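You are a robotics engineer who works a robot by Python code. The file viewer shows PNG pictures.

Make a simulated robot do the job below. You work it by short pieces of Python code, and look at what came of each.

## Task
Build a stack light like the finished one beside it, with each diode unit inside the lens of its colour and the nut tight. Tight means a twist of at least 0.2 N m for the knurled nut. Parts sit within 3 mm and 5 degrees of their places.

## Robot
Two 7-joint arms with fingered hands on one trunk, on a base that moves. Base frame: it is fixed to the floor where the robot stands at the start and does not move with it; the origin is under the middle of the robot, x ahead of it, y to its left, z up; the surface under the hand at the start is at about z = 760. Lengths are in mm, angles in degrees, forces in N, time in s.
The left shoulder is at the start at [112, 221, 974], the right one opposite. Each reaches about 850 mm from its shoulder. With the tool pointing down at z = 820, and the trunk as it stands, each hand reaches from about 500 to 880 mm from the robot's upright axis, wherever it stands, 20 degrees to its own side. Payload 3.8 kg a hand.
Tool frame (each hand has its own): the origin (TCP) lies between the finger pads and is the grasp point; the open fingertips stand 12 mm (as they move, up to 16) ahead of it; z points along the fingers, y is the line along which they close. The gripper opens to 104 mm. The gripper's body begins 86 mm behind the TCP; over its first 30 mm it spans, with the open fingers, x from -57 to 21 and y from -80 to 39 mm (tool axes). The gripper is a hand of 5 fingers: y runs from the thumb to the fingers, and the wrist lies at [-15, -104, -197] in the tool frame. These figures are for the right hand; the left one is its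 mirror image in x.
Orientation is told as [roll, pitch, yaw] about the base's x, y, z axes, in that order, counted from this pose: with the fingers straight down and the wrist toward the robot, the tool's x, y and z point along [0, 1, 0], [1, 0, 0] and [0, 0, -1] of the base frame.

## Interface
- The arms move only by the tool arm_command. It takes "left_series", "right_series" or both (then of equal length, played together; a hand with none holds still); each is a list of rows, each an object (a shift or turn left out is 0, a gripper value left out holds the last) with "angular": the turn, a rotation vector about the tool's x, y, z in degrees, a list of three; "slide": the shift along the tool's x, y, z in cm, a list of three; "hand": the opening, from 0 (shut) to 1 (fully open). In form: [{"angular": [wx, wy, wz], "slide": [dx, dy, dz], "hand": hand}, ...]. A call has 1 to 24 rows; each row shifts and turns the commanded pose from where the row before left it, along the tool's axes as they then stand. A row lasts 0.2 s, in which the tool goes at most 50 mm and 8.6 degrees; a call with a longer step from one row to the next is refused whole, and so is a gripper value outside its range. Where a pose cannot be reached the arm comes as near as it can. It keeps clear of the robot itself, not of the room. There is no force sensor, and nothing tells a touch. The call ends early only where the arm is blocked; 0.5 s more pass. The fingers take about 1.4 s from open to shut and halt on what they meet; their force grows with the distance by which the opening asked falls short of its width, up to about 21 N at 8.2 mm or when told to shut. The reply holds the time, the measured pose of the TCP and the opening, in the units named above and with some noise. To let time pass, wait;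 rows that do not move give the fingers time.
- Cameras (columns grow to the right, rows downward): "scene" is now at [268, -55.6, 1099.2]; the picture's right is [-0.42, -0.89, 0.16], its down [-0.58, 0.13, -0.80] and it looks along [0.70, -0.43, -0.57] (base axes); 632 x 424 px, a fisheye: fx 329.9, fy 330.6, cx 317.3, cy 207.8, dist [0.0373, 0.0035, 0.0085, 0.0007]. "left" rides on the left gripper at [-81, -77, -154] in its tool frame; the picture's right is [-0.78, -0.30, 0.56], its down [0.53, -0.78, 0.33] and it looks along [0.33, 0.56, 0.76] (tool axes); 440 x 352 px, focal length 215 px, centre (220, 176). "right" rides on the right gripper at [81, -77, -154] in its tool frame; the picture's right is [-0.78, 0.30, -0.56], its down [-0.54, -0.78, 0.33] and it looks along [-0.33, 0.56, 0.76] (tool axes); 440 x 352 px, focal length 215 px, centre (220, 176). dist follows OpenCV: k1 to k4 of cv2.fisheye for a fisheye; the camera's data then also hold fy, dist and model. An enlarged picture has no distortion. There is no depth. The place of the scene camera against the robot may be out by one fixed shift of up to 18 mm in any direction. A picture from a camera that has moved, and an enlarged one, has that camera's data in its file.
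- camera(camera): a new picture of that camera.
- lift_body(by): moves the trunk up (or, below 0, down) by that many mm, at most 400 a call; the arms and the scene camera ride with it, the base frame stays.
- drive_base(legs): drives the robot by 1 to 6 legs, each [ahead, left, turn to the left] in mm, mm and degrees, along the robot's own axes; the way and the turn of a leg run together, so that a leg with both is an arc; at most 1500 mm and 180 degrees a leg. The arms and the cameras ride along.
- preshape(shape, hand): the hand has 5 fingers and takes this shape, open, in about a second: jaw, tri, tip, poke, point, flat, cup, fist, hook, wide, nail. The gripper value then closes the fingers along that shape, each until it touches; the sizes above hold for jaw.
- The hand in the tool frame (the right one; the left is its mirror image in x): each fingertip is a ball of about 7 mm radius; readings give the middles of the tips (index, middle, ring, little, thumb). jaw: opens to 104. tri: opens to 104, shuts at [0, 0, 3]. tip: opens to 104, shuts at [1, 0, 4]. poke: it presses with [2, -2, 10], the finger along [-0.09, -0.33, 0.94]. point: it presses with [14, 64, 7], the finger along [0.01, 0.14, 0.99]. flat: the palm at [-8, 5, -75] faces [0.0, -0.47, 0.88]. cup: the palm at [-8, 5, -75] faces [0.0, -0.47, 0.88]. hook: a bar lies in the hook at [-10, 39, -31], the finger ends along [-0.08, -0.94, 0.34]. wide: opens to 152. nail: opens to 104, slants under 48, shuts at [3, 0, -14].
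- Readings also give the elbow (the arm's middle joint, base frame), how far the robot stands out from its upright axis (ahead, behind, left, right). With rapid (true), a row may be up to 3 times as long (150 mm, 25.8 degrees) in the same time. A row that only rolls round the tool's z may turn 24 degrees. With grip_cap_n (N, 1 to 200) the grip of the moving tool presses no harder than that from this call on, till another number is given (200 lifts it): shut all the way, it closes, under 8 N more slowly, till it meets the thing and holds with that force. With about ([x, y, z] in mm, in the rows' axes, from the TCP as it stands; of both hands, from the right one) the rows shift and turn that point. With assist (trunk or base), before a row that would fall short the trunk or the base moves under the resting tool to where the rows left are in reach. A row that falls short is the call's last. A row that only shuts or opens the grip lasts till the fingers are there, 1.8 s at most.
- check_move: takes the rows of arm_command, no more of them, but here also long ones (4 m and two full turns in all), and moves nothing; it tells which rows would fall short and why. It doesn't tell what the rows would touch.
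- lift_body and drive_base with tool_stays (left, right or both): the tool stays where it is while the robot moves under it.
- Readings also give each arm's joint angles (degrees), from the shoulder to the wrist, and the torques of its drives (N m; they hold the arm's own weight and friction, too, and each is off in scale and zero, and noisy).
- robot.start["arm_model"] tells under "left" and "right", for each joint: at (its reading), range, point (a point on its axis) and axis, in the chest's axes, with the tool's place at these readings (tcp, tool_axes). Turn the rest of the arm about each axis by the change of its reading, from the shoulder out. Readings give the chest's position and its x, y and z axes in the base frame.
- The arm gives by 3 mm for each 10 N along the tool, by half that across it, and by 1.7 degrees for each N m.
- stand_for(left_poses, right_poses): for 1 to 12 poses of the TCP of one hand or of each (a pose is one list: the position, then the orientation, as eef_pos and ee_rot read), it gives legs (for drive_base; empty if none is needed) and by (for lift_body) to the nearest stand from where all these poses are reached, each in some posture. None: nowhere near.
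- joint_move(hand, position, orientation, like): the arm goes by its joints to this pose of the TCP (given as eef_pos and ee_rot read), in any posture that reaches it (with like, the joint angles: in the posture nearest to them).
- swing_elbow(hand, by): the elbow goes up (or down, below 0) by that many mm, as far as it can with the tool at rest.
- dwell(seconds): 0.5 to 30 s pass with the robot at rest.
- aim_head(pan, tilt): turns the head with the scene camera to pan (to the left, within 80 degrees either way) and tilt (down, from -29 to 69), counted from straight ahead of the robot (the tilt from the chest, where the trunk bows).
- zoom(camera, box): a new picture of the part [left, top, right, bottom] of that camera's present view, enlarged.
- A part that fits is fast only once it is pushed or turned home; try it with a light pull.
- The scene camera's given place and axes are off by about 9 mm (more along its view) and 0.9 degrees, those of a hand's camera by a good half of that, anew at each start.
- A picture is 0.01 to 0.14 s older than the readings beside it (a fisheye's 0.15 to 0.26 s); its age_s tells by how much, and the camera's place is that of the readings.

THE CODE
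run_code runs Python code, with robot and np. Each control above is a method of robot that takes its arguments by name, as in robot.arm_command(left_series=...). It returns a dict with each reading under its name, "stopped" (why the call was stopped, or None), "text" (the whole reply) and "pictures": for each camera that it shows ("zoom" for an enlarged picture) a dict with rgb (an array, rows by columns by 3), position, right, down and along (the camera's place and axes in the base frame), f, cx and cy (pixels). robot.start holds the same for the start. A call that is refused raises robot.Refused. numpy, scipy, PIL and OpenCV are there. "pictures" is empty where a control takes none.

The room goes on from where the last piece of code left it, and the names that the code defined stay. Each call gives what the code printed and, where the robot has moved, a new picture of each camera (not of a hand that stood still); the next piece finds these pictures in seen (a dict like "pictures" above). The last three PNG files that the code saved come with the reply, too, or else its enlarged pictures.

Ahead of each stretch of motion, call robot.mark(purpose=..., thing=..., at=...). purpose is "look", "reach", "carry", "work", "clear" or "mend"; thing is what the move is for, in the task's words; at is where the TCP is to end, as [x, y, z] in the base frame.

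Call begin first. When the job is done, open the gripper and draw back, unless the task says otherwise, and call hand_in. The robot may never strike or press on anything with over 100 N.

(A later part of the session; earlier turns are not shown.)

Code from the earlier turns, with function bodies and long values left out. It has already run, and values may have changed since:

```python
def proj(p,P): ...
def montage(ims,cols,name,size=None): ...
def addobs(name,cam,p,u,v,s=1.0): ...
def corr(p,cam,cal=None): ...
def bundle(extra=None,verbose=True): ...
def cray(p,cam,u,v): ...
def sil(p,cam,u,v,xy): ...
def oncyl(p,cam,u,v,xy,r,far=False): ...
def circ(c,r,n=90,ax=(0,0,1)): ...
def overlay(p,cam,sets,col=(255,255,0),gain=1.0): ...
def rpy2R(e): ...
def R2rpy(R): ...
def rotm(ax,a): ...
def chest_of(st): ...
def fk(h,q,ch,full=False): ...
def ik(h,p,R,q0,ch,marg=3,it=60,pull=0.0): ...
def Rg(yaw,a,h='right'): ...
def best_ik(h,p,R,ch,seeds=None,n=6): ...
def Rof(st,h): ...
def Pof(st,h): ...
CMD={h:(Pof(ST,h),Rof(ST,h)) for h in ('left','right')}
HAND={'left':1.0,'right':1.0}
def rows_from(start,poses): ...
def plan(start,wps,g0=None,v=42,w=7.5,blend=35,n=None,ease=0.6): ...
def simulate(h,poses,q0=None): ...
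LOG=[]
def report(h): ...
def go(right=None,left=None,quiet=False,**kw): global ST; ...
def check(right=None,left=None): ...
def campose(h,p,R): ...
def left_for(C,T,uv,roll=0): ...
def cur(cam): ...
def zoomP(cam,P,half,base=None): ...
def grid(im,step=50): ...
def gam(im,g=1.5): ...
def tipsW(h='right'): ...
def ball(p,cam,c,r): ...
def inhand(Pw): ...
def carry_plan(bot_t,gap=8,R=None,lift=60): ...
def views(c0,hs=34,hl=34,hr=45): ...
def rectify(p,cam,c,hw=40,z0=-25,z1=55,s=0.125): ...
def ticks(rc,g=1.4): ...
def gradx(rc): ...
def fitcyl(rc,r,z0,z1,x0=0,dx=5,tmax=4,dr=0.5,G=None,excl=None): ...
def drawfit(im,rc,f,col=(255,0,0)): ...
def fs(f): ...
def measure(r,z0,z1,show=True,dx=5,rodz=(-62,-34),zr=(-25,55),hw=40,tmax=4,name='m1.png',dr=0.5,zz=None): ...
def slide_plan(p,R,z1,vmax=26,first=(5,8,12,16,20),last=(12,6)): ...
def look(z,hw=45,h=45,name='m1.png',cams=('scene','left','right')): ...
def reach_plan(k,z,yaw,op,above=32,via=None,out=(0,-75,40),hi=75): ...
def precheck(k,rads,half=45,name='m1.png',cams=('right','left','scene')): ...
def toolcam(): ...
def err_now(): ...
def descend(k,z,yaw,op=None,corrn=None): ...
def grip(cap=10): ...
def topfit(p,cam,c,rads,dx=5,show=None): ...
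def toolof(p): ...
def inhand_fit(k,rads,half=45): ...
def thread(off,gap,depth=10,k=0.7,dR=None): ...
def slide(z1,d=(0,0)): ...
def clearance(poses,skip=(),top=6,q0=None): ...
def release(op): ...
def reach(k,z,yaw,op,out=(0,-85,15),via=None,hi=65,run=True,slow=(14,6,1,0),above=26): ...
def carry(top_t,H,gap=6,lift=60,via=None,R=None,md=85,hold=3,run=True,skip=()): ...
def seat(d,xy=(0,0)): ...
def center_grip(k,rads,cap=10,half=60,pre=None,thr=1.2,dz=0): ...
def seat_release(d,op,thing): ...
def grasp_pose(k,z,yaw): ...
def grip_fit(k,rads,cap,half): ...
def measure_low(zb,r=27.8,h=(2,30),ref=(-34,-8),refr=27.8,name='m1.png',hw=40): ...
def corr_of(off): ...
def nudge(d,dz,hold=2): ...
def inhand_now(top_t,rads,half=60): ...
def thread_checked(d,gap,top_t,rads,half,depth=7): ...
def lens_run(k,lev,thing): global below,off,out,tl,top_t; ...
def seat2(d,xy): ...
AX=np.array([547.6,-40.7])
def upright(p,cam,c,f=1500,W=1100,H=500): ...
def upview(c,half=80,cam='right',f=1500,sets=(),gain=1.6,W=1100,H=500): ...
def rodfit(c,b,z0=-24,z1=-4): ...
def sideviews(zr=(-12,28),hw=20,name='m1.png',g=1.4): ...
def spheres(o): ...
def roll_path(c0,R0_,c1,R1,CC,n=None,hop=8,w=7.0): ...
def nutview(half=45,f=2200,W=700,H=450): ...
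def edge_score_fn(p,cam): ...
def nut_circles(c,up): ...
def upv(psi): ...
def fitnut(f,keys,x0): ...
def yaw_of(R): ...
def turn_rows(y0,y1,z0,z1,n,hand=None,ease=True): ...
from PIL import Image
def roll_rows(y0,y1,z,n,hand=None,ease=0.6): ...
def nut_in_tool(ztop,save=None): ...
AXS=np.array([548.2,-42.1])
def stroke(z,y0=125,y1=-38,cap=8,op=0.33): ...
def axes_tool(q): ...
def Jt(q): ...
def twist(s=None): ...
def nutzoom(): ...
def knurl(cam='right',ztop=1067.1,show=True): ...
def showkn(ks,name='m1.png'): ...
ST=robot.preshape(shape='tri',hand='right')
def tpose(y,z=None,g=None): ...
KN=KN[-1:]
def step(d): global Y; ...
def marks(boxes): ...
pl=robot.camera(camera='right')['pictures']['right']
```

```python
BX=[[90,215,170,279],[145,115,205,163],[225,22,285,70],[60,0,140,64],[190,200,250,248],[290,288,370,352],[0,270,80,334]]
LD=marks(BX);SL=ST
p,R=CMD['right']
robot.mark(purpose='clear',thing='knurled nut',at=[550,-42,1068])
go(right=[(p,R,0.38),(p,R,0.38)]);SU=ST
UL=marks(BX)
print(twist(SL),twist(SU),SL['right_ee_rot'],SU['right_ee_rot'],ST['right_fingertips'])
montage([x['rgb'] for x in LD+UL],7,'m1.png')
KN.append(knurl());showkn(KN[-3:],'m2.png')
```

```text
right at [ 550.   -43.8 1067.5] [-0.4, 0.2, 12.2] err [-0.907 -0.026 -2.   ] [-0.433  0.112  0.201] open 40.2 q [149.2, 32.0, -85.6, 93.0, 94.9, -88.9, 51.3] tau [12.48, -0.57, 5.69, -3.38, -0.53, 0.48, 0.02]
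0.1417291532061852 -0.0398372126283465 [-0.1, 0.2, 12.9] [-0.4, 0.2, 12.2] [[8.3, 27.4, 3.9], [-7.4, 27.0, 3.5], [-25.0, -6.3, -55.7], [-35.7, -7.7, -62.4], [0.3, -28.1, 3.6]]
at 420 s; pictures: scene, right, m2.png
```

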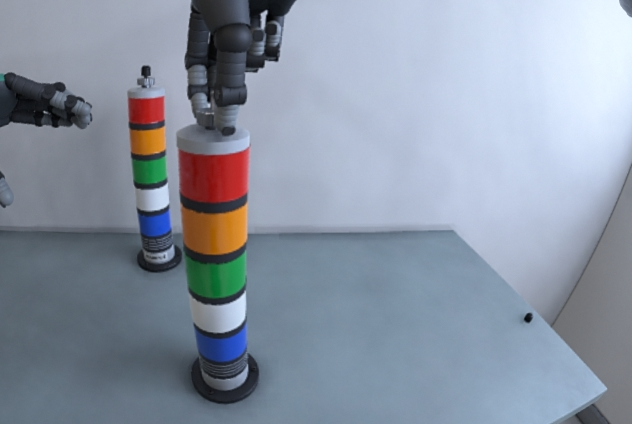

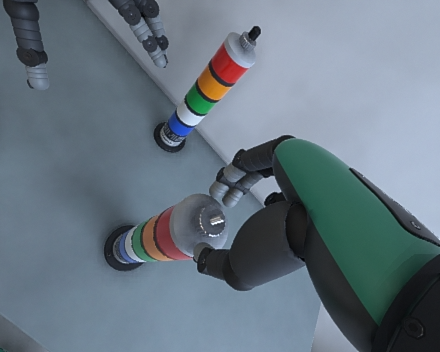

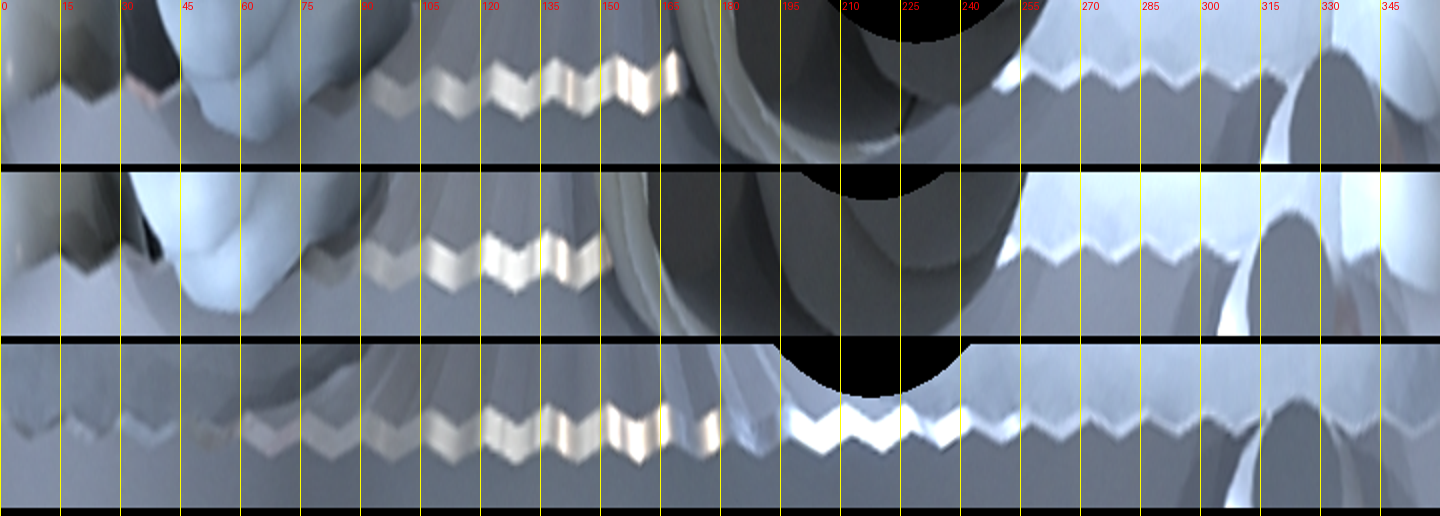

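```python
q=SL['right_joint angles'];J=Jt(q);dt=np.array(SL['right_joint torques'])-np.array(SU['right_joint torques'])
sg=np.array([.5,.5,.35,.35,.15,.15,.05]);W=np.linalg.lstsq(J/sg[:,None],dt/sg,rcond=None)[0];C=np.linalg.inv((J/sg[:,None]).T@(J/sg[:,None]))
print('dt',dt,'W',W,'sd',np.sqrt(np.diag(C)),'res',J@W-dt)
print(SL['chest position'],SU['chest position'],SL['chest axes'],SU['chest axes'],SL['robot x, y, heading'],SU['robot x, y, heading'])
# pnp
import cv2
def g8(p): 
    g=cv2.cvtColor(np.asarray(p['rgb']).astype(np.uint8),cv2.COLOR_RGB2GRAY);return cv2.equalizeHist(cv2.GaussianBlur(g,(0,0),1.2))
base=robot.camera(camera='right')['pictures']['right']
montage([gam(x['rgb'],1.3) for x in LD[:5]+UL[:5]],5,'m1.png')
print([(x['rgb'].shape,round(x['f'])) for x in LD])
```

```text
dt [-0.06  5.22 -2.56 -2.05 -1.13 -2.38 -0.29] W [-12.08   -1.366  -0.072   0.348   0.131   0.093] sd [1.267 1.718 1.43  0.48  0.29  0.155] res [-0.413 -0.028  0.253  0.    -0.03  -0.028  0.   ]
[76.2, 2.1, 984.4] [76.8, 0.5, 984.4] [[0.9303, -0.0004, -0.3668], [-0.0004, 1.0, -0.002], [0.3668, 0.002, 0.9303]] [[0.9302, 0.0, -0.3671], [0.0, 1.0, -0.0001], [0.3671, 0.0001, 0.9302]] [-0.1, -1.5, 0.2] [-0.1, -1.6, 0.2]
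[((352, 440, 3), 1182), ((352, 440, 3), 1576), ((352, 440, 3), 1576), ((352, 440, 3), 1182), ((352, 440, 3), 1576), ((352, 440, 3), 1182), ((352, 440, 3), 1182)]
at 420 s; pictures: none, as the robot has not moved
```

```python
print(CMD['left'],HAND)
AL=72;CL=np.array([0,-0.5,1.5]);AXL=np.array([547.4,-41.0,1063.5])
def lpose(y,back=0,g=None,dz=0):
    R=Rg(y,AL,'left');d=R[:,2].copy();d[2]=0;d/=np.linalg.norm(d)
    return (AXL-R@CL-d*back+[0,0,dz],R,g)
for y0 in (25,15):
    psl=plan(CMD['left'],[lpose(y0,60,0.5,6),lpose(y0,0,0.45)],1.0)+[lpose(y) for y in np.arange(y0-8,-50,-8)]
    print(len(psl));
    sim=simulate('left',psl);print([ (np.round(q).astype(int).tolist(),np.round(e,1)) for q,e in sim[::3]])
    print(robot.check_move(left_series=rows_from(CMD['left'],psl[:24]))['text'])
```

```text
(array([ 612.966,  131.685, 1023.378]), array([[ 0.679,  0.72 , -0.147],
       [ 0.358, -0.499, -0.789],
       [-0.641,  0.483, -0.596]])) {'left': 1.0, 'right': 0.38}
21
[([78, 41, -19, 92, 108, -68, 8], np.float64(0.0)), ([73, 50, -22, 114, 91, -51, 46], np.float64(0.0)), ([78, 52, -28, 130, 61, -56, 95], np.float64(0.0)), ([90, 38, -38, 135, 41, -83, 126], np.float64(0.0)), ([91, 33, -42, 127, 42, -74, 120], np.float64(0.0)), ([88, 36, -37, 115, 75, -57, 87], np.float64(0.0)), ([90, 27, -34, 94, 104, -66, 52], np.float64(0.0))]
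every row is in reach
left fingertips at the last pose, as now bent (base frame): [[585.0, -86.0, 1069.0], [589.0, -84.0, 1052.0], [596.0, -78.0, 1038.0], [611.0, -61.0, 1029.0], [507.0, 1.0, 1063.0]]
18
[([78, 41, -19, 92, 108, -68, 9], np.float64(0.0)), ([75, 50, -24, 114, 90, -51, 52], np.float64(0.0)), ([82, 49, -31, 129, 62, -60, 102], np.float64(0.0)), ([91, 35, -42, 127, 45, -71, 119], np.float64(0.0)), ([89, 37, -38, 113, 79, -56, 84], np.float64(0.0)), ([91, 27, -35, 92, 107, -67, 49], np.float64(0.0))]
every row is in reach
left fingertips at the last pose, as now bent (base frame): [[583.0, -88.0, 1069.0], [587.0, -85.0, 1052.0], [595.0, -80.0, 1037.0], [610.0, -63.0, 1029.0], [509.0, 3.0, 1063.0]]
at 420 s; pictures: scene
```

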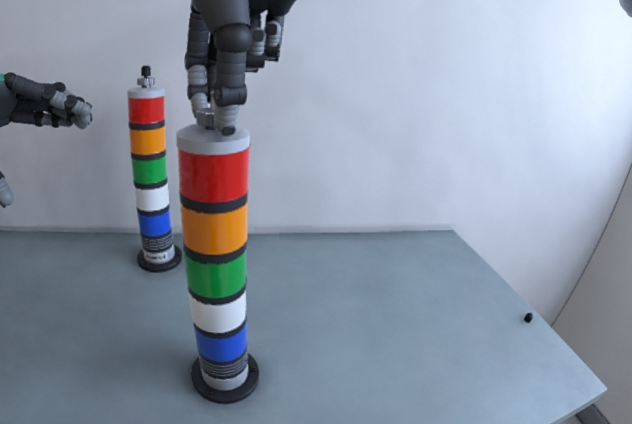

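```python
robot.mark(purpose='reach',thing='knurled nut',at=[540,2,1068])
ST=robot.preshape(shape='tip',hand='left');HAND['left']=1.0
psl=plan(CMD['left'],[lpose(10,45,0.42,5)],1.0,n=11)
p,R=CMD['right'];Rend=Rg(90,0)
psr=[]
wt=np.ones(11);wt[0]=0.7;wt[-1]=0.5
for t in np.cumsum(wt)/wt.sum():
    b=min(1,t/0.45);b=b*(2-b)
    psr.append((np.r_[p[:2]+(AXS-p[:2])*t,p[2]+(1118-p[2])*b],Rg(12+(90-12)*t,0),0.38))
go(right=psr,left=psl);print(ST['left_fingertips'])
o=sideviews(zr=(-50,40),hw=70)
```

```text
right at [ 546.1  -41.7 1117.9] [-0.1, 0.0, 90.2] err [-2.1  0.4 -0.1] [ 0.  -0.1  0.2] open 39.9 q [137.2, 21.2, -66.9, 58.7, 122.1, -100.3, -34.0] tau [15.49, -0.53, 4.61, -0.84, 0.36, 0.58, 0.04]
left at [ 539.3    5.  1066.5] [-72.4, 0.0, 10.0] err [-0.531  0.192 -2.464] [-0.394 -0.069 -0.   ] open 44.1 q [84.5, 42.5, -32.4, 128.1, 58.2, -65.4, 108.4] tau [8.45, 1.56, 7.59, -0.38, -0.41, 1.0, -0.12]
[[0.1, 27.5, 4.2], [8.5, -4.0, -47.2], [25.4, -6.9, -55.4], [36.5, -7.7, -62.2], [0.6, -30.8, 3.0]]
at 424 s; pictures: scene, right, left, m1.png
```

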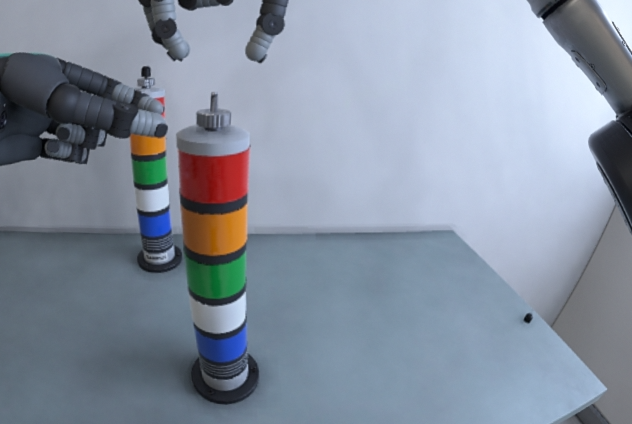

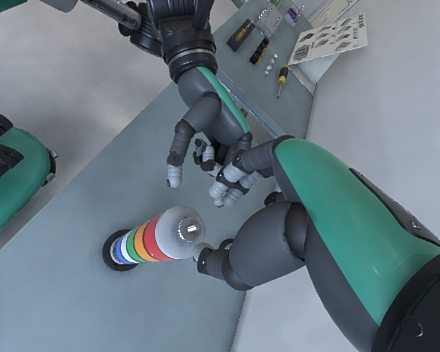

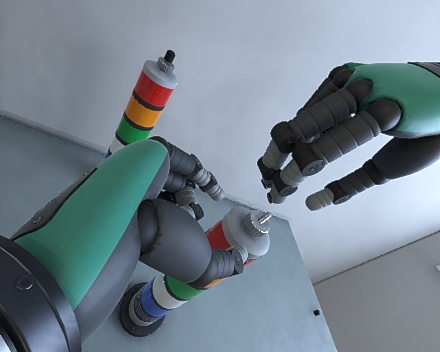

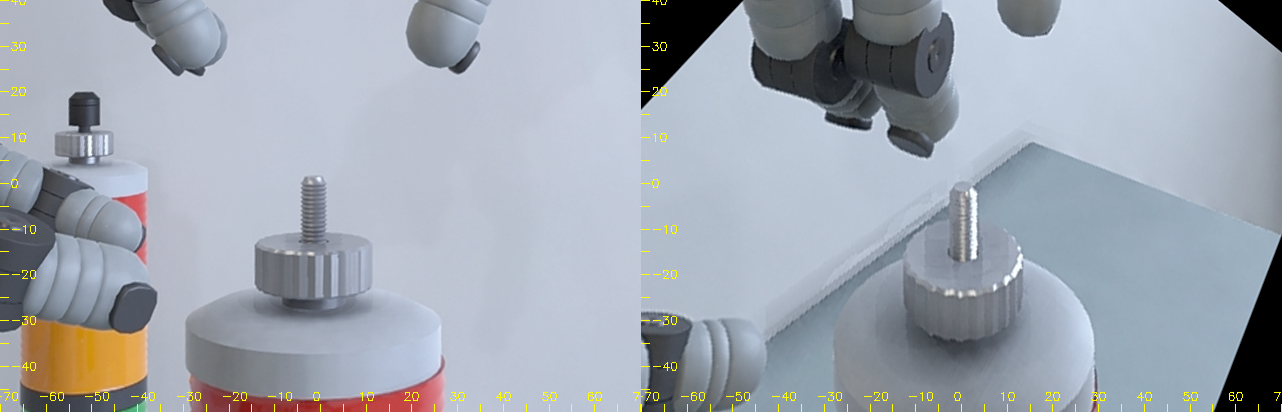

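```python
robot.mark(purpose='reach',thing='knurled nut',at=[547,-40,1064])
AXL=np.array([547.9,-41.2,1066.0])
psl=plan(CMD['left'],[lpose(10,0,0.36,0)],0.42,n=4);psl+=[psl[-1]]
go(left=psl);print(ST['left_fingertips'])
o=sideviews(zr=(-40,10),hw=45)
pr=zoomP('right',np.r_[AX,1064],60);Image.fromarray(np.asarray(gam(pr['rgb'],1.3))).resize((880,704)).save('m2.png')
KN=[knurl()];showkn(KN,'m3.png')
```

```text
left at [ 549.9  -40.3 1065.4] [-72.2, 0.0, 9.9] err [ 1.755 -0.592 -1.064] [-0.197 -0.035 -0.1  ] open 36.2 q [89.2, 34.9, -39.4, 124.5, 51.0, -66.9, 112.2] tau [9.41, 0.76, 7.67, 0.49, -0.61, 0.87, -0.04]
[[0.1, 25.9, 3.7], [8.8, -3.8, -47.4], [25.4, -6.9, -55.4], [35.0, -8.2, -61.6], [0.1, -27.7, 3.0]]
at 425 s; pictures: scene, left, m1.png, m2.png, m3.png
```

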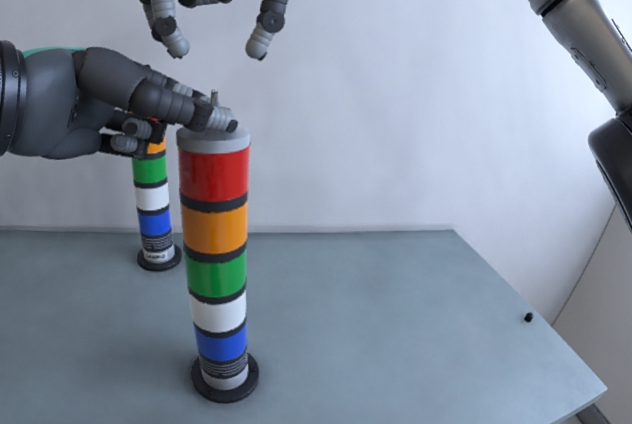

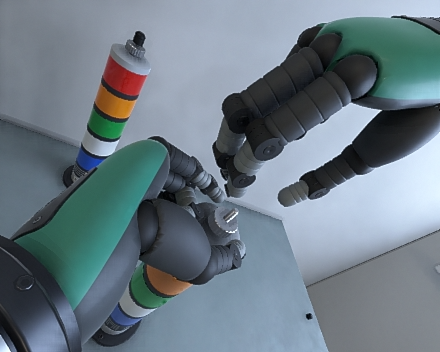

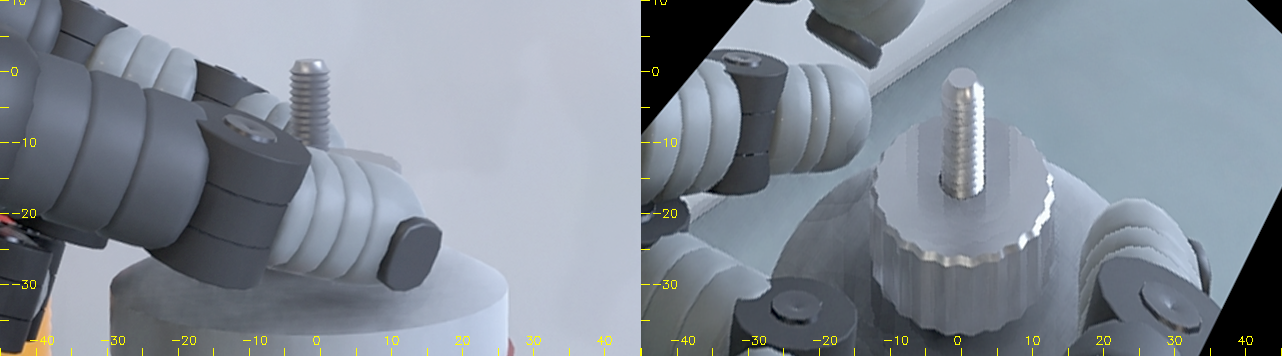

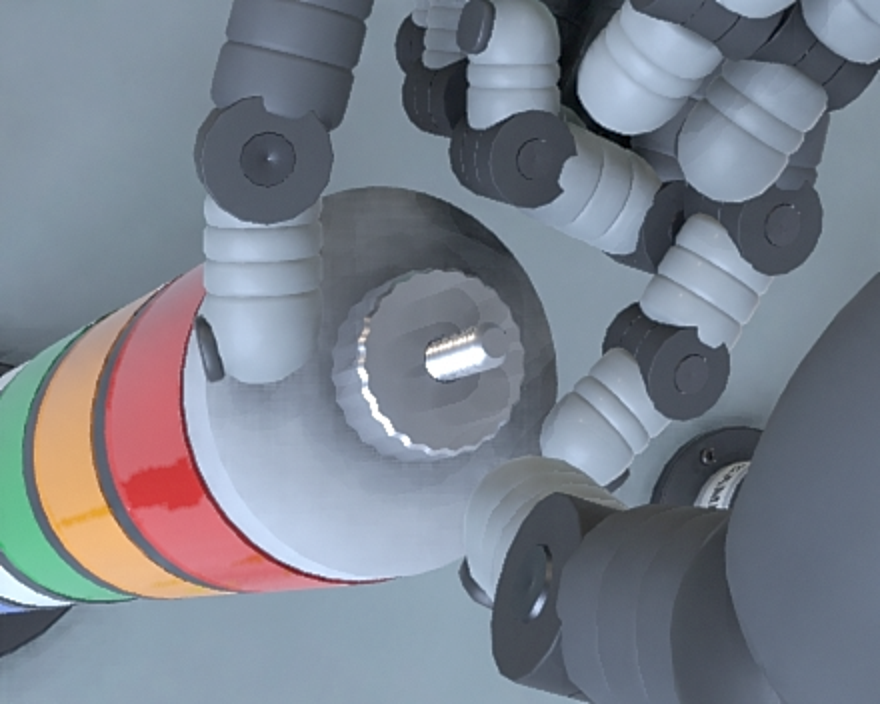

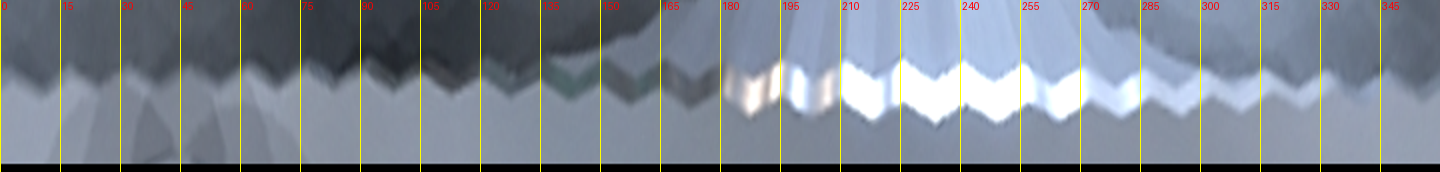

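```python
from PIL import ImageDraw
def tips_world(h='left'):
    return Pof(ST,h)+np.array(ST[h+'_fingertips'])@Rof(ST,h).T
def tipview(h='left',half=42):
    T=tips_world(h)[[0,4]];ims=[]
    for cam in ('right','left','scene'):
        p=zoomP(cam,np.r_[AX,1064],half);q=corr(p,cam)
        c=topfit(p,cam,np.r_[AX,1067.4],[(3.3,0),(12.6,-0.4)],dx=5) if cam!='scene' else np.r_[AX,1067.4]
        im=Image.fromarray(np.asarray(gam(p['rgb'],1.2)));d=ImageDraw.Draw(im)
        for u,v in proj(q,circ(c,12.6,36)): d.ellipse([u-1,v-1,u+1,v+1],fill=(255,0,0))
        for t in T:
            u,v=proj(q,t[None])[0];r=7*q['f']/np.linalg.norm(t-q['position']);d.ellipse([u-r,v-r,u+r,v+r],outline=(0,255,0))
        print(cam,'nut',c);ims.append(np.asarray(im))
    print('tips',T,'mid',T.mean(0));montage(ims,3,'m1.png')
tipview()
```

```text
right nut [ 546.74  -42.28 1067.4 ]
left nut [ 546.56  -39.88 1067.4 ]
scene nut [ 547.6  -40.7 1067.4]
tips [[ 576.015  -39.287 1064.174]
 [ 523.098  -47.846 1064.388]] mid [ 549.557  -43.567 1064.281]
at 425 s; pictures: m1.png
```

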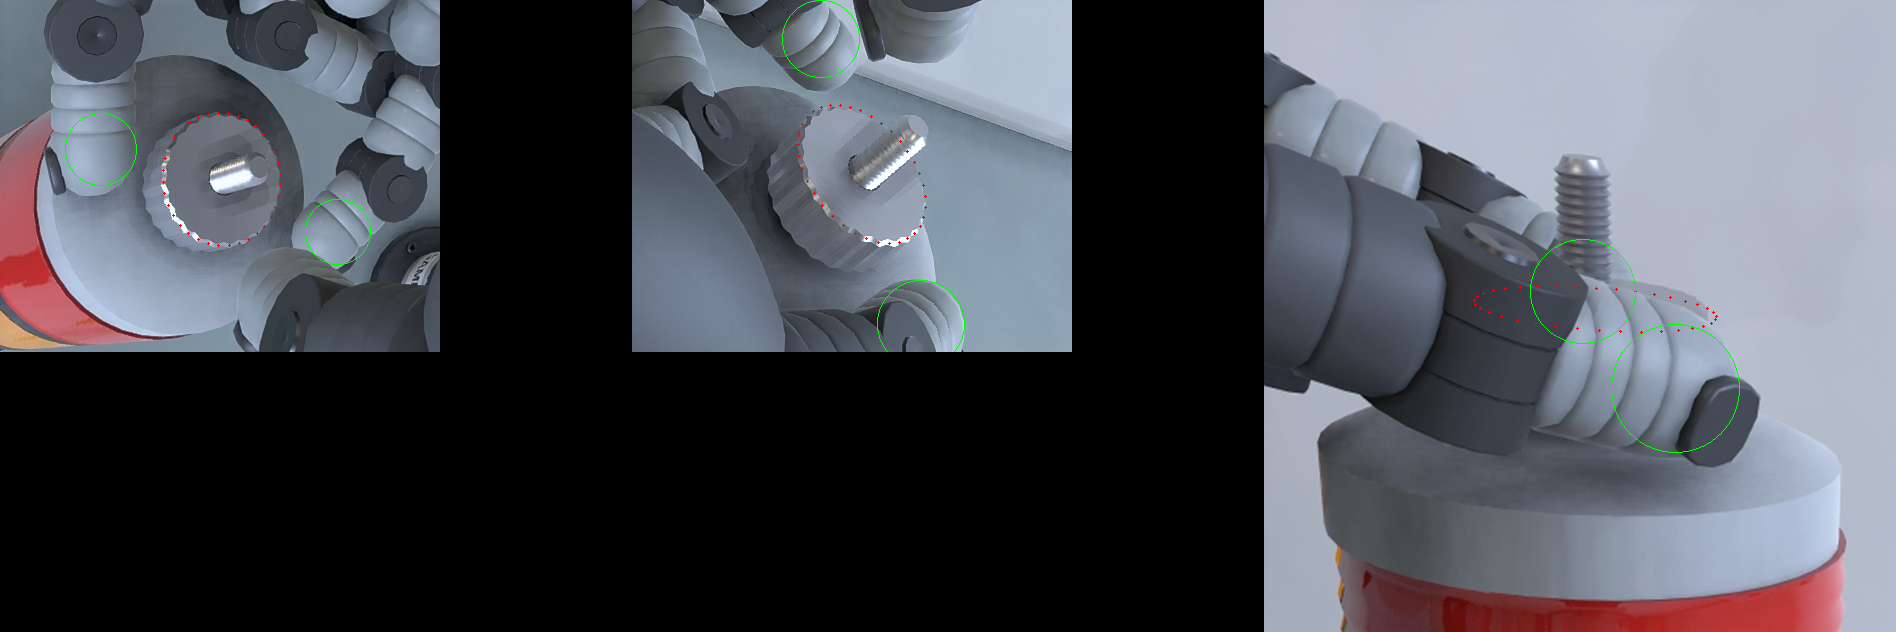

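```python
robot.mark(purpose='work',thing='knurled nut',at=[547,-40,1063])
AXL=np.array([545.8,-41.2,1064.5]);YL=10
go(left=[lpose(YL,0,0.30),lpose(YL,0,0.0)],grip_cap_n=200);f=ST['left_fingertips'];print(f[0],f[4])
KN.append(knurl())
def lstep(d):
    global YL
    n=int(np.ceil(d/8.4));go(left=[lpose(YL-d*(i+1)/n,0,0.0) for i in range(n)]);YL-=d
    f=ST['left_fingertips'];print('   ',f[0],f[4]);KN.append(knurl())
lstep(8)
showkn(KN,'m2.png');tipview()
```

```text
left at [ 547.2  -41.3 1064.1] [-72.3, 0.3, 10.0] err [ 1.155 -1.592 -0.864] [-0.348  0.243  0.001] open 19.0 q [89.1, 35.0, -39.4, 125.1, 50.8, -67.3, 112.7] tau [12.04, 0.24, 11.63, 0.22, -1.35, 1.89, 0.12]
[-2.9, 17.2, 3.5] [-1.1, -15.7, 3.2]
left at [ 546.8  -43.7 1064. ] [-72.0, 0.2, 1.9] err [ 0.55  -3.943 -0.964] [-0.007  0.2   -0.1  ] open 18.3 q [87.8, 35.6, -37.4, 120.8, 61.5, -61.5, 101.5] tau [11.28, 2.67, 12.01, 0.07, -0.77, 1.64, -0.02]
    [-3.5, 16.2, 4.2] [-1.1, -15.7, 3.2]
right nut [ 546.74  -43.9  1067.4 ]
left nut [ 547.34  -42.1  1067.4 ]
scene nut [ 547.6  -40.7 1067.4]
tips [[ 563.166  -48.236 1065.974]
 [ 531.221  -47.602 1064.112]] mid [ 547.194  -47.919 1065.043]
at 429 s; pictures: scene, left, m2.png, m1.png
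```

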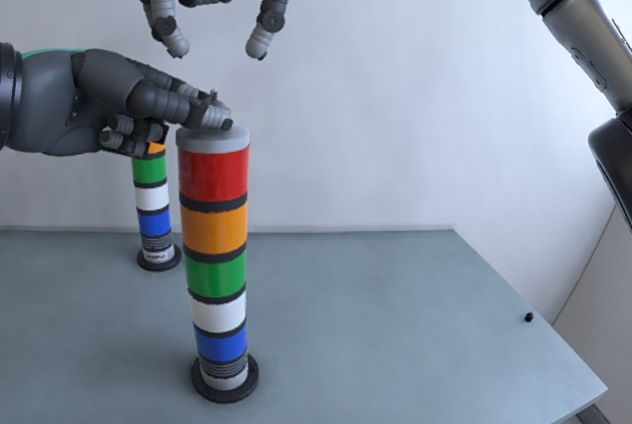

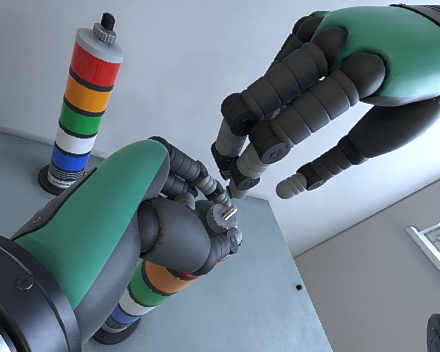

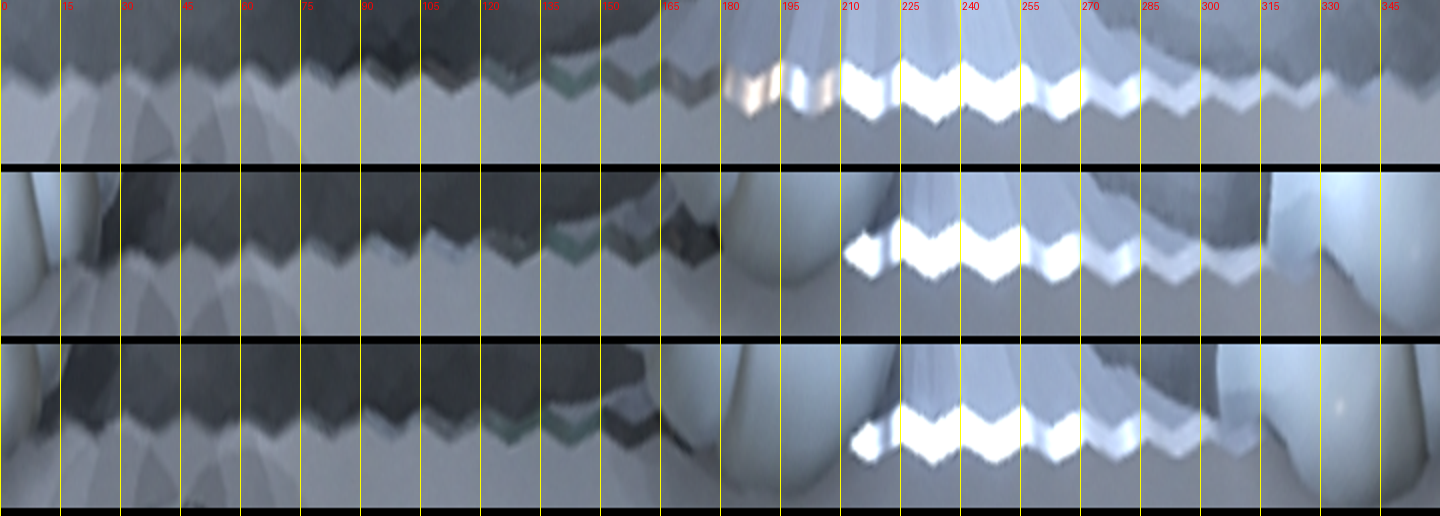

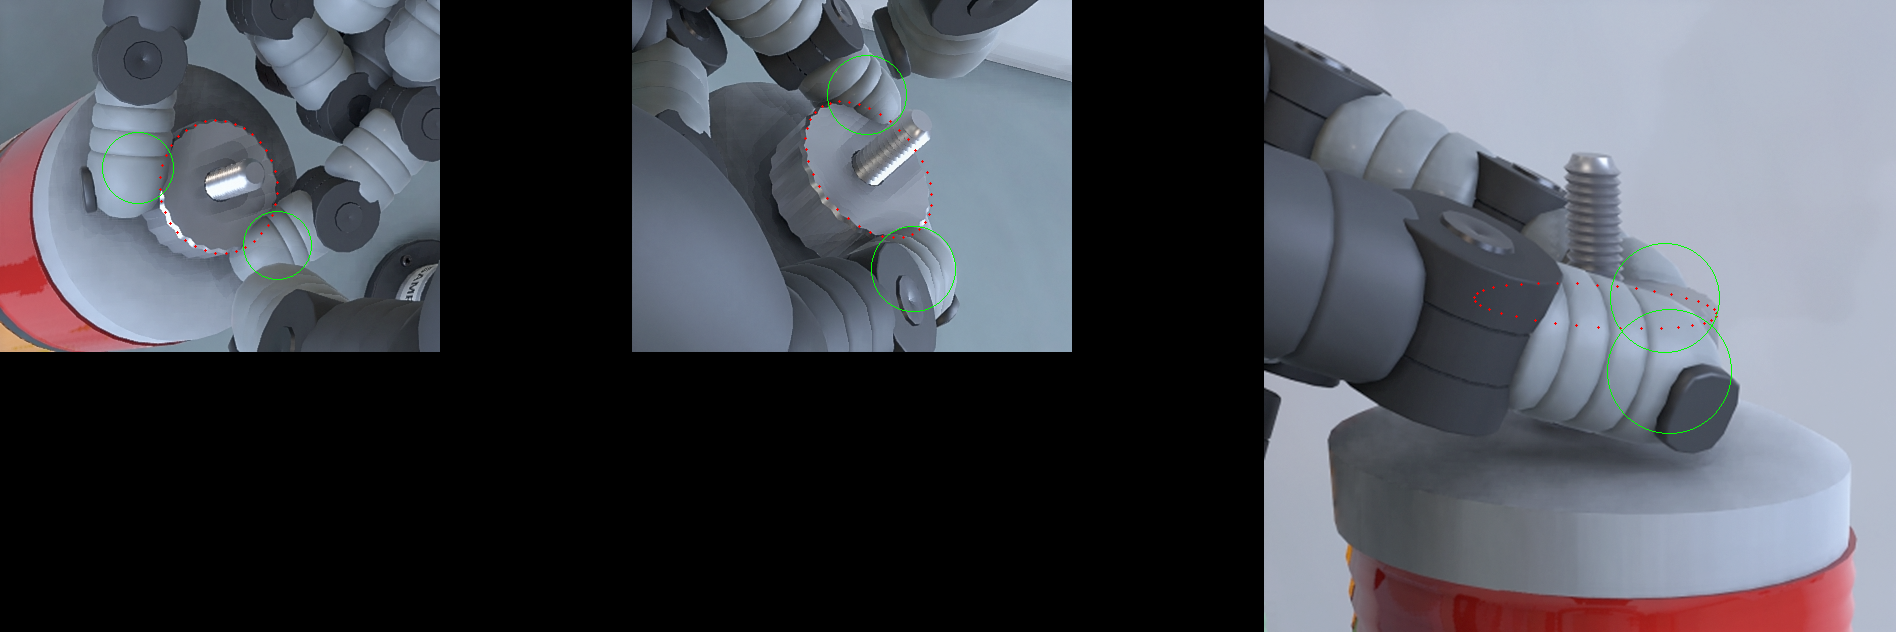

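```python
CL=np.array([0,-0.5,4.0]);AXL=np.array([545.8,-41.2,1062.3])
lstep(8)
f=ST['left_fingertips']
if abs(f[0][0])<5.5 and abs(f[4][0])<5 and ST['left_opening']>14: lstep(8)
showkn(KN[-4:],'m2.png');tipview()
```

```text
left at [ 547.   -43.3 1063.8] [-72.0, -0.3, -5.6] err [ 0.305 -5.831  0.264] [-0.03  -0.298  0.4  ] open 17.7 q [86.8, 35.4, -35.9, 116.1, 72.4, -58.2, 89.2] tau [10.96, 3.95, 11.99, 0.4, -0.62, 1.09, -0.02]
    [-1.7, 14.8, 4.8] [-1.8, -17.3, 2.5]
left at [ 546.9  -43.5 1064.1] [-71.8, -0.2, -13.6] err [-0.305 -5.87   0.564] [ 0.147 -0.242  0.4  ] open 17.0 q [87.1, 34.1, -35.5, 109.9, 84.3, -57.7, 76.1] tau [11.16, 3.62, 11.14, 0.4, 0.1, 0.64, -0.07]
    [-0.1, 14.9, 3.6] [-2.5, -17.3, 3.0]
right nut [ 547.34  -42.22 1067.4 ]
left nut [ 547.82  -43.   1067.4 ]
scene nut [ 547.6  -40.7 1067.4]
tips [[ 560.574  -50.359 1063.123]
 [ 529.227  -42.96  1065.478]] mid [ 544.9    -46.659 1064.3  ]
at 430 s; pictures: scene, left, m2.png, m1.png
```

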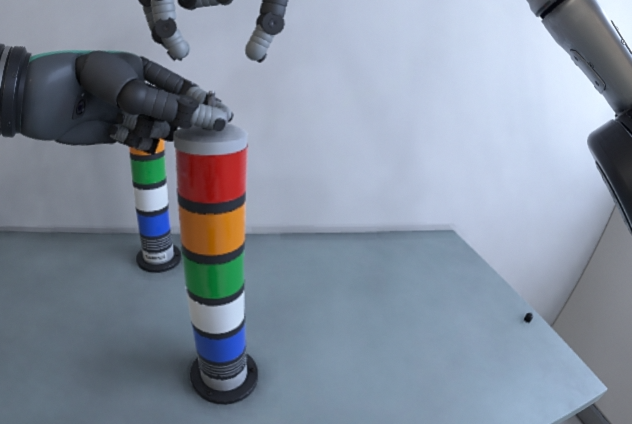

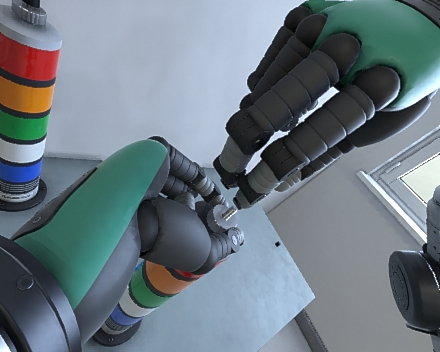

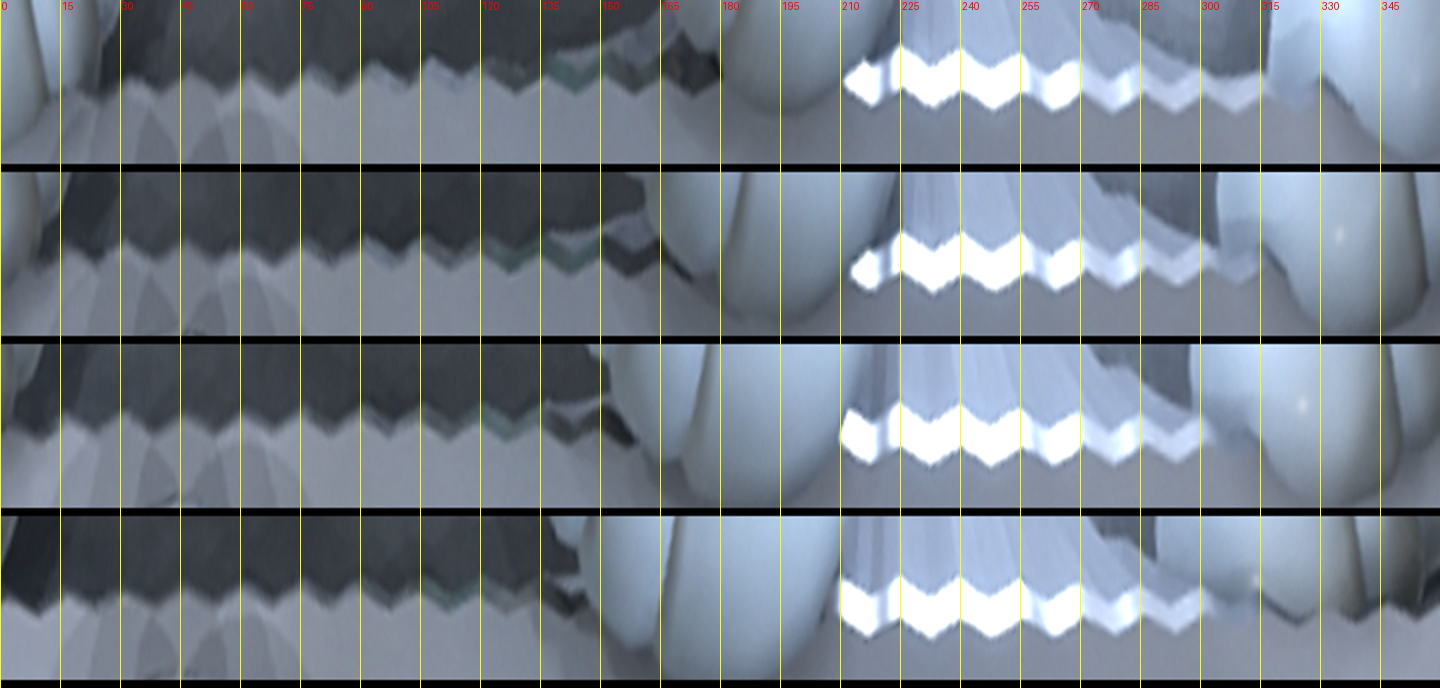

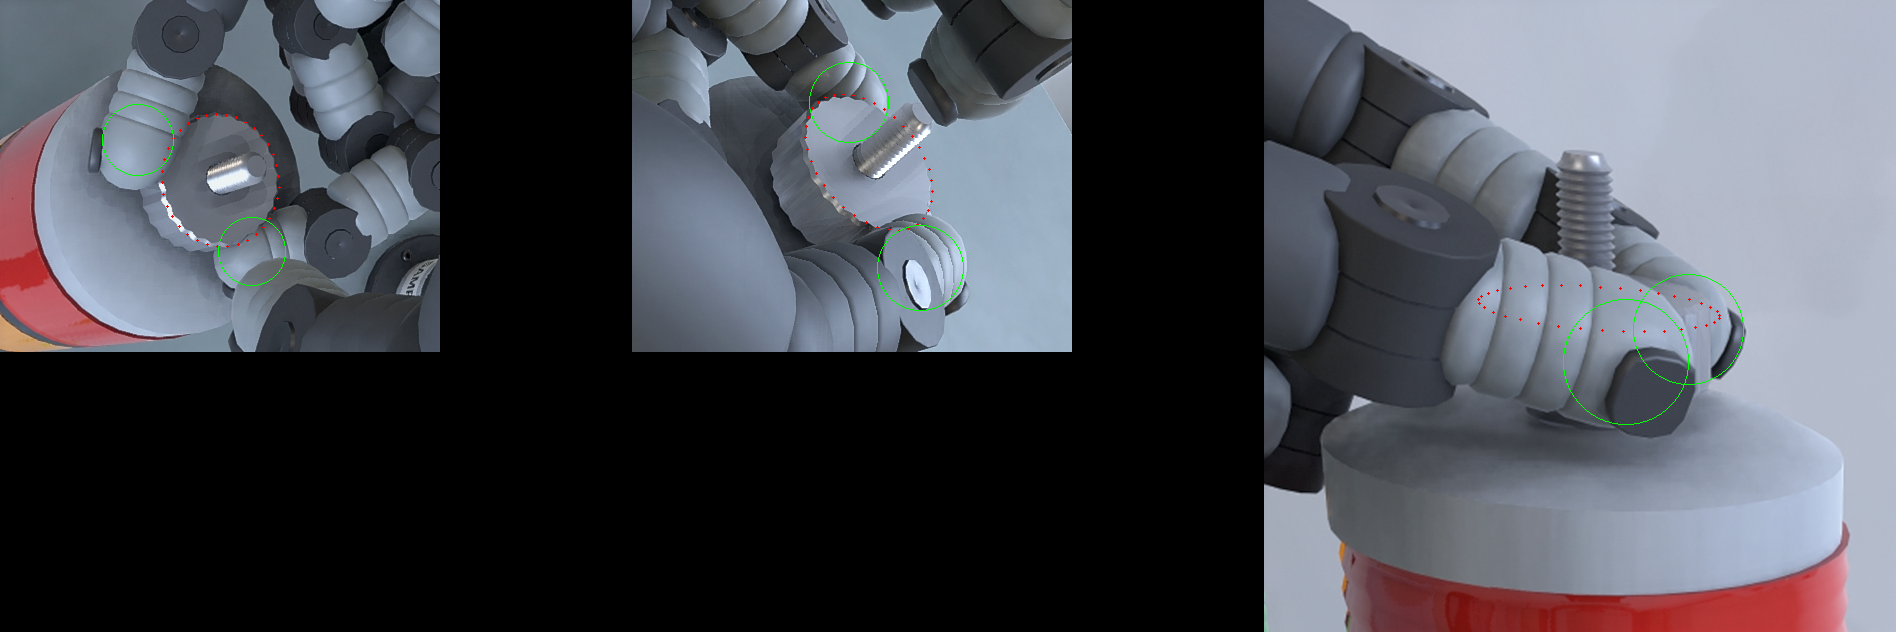

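```python
AL=78;CL=np.array([0,-0.5,3.5]);AXL=np.array([546.5,-41.2,1063.0]);YL0=12;DY=95
def rpose(y,z=1069.5,g=None): return (np.r_[AXS,z],Rg(y,0),g)
psl=plan(CMD['left'],[lpose(YL0,0,0.31)],0.31,n=5)
psr=[CMD['right']+(None,)]*5
psr+=plan(CMD['right'],[rpose(YL0+DY)],None,n=4);psl+=[psl[-1]]*4
for y in np.arange(YL0-8,-50,-8): psl.append(lpose(y));psr.append(rpose(y+DY))
print(len(psl),len(psr))
r=robot.check_move(left_series=rows_from(CMD['left'],psl),right_series=rows_from(CMD['right'],psr));print(r['text'])
```

```text
16 16
every row is in reach
left fingertips at the last pose, as now bent (base frame): [[558.0, -52.0, 1063.0], [589.0, 6.0, 1068.0], [595.0, 14.0, 1053.0], [599.0, 21.0, 1042.0], [535.0, -30.0, 1066.0]]
right fingertips at the last pose, as now bent (base frame): [[558.0, -15.0, 1064.0], [570.0, -25.0, 1064.0], [562.0, -62.0, 1123.0], [570.0, -70.0, 1130.0], [529.0, -63.0, 1065.0]]
at 430 s; pictures: scene
```

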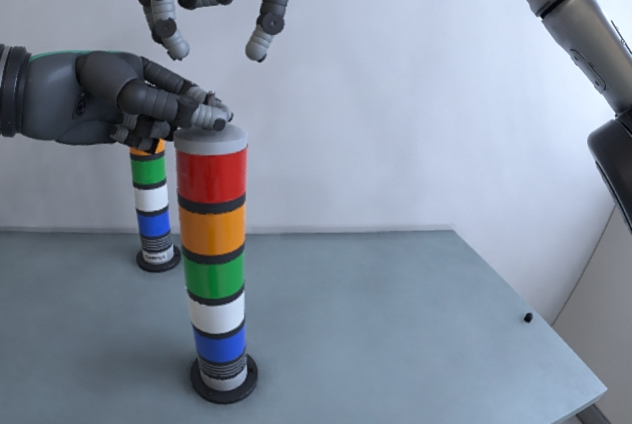

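```python
robot.mark(purpose='reach',thing='knurled nut',at=[548,-42,1086])
p,R=CMD['left'];go(left=[(p,R,0.31)],quiet=True)
ST=robot.preshape(shape='tip',hand='right');HAND['right']=1.0
psl=plan(CMD['left'],[lpose(YL0,0,0.31)],0.31,n=6)
psr=plan(CMD['right'],[rpose(YL0+DY,1112,0.36),rpose(YL0+DY,1088,0.28)],1.0,n=6)
psr=[(a,b,g) for (a,b,_),g in zip(psr,(0.7,0.5,0.35,0.28,0.28,0.28))]
psl+=[psl[-1]];psr+=[psr[-1]]
go(left=psl,right=psr);print(ST['left_fingertips'],ST['right_fingertips'])
def views3(half=55,c=None,name='m1.png'):
    c=np.r_[AX,1070] if c is None else c
    ims=[]
    for cam in ('right','left','scene'):
        im=Image.fromarray(np.asarray(gam(zoomP(cam,c,half)['rgb'],1.2)));im=im.resize((int(im.size[0]*528/im.size[1]),528),Image.LANCZOS);ims.append(im)
    W=sum(i.size[0] for i in ims);o=Image.new('RGB',(W,528));x=0
    for i in ims: o.paste(i,(x,0));x+=i.size[0]
    o.save(name)
views3(name='m2.png');tipview()
```

```text
right at [ 545.8  -39.6 1086.3] [-0.2, 0.4, 106.8] err [-2.4  2.5 -1.7] [-0.325 -0.308 -0.199] open 27.2 q [133.7, 18.4, -66.7, 54.9, 125.8, -106.1, -49.6] tau [15.15, 0.55, 4.8, 0.07, 0.54, 0.57, 0.03]
left at [ 545.4  -37.6 1064.6] [-78.0, -0.1, 12.1] err [-0.877  0.147  0.872] [ 0.021 -0.098  0.1  ] open 31.8 q [84.9, 36.1, -39.1, 128.1, 44.2, -63.3, 118.7] tau [8.79, 1.54, 7.42, 0.2, -0.58, 0.95, -0.14]
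[[-0.5, 22.9, 3.4], [7.9, -3.9, -48.3], [25.3, -7.2, -55.0], [36.1, -8.2, -61.9], [0.1, -23.7, 3.2]] [[0.3, 16.1, 3.1], [-8.8, -3.8, -48.3], [-24.3, -7.4, -56.4], [-36.3, -8.3, -62.9], [0.5, -17.2, 1.9]]
right nut [ 546.98  -42.58 1067.4 ]
left nut [ 545.96  -40.42 1067.4 ]
scene nut [ 547.6  -40.7 1067.4]
tips [[ 568.51   -36.153 1064.422]
 [ 522.88   -45.608 1063.796]] mid [ 545.695  -40.881 1064.109]
at 435 s; pictures: scene, right, left, m2.png, m1.png
```

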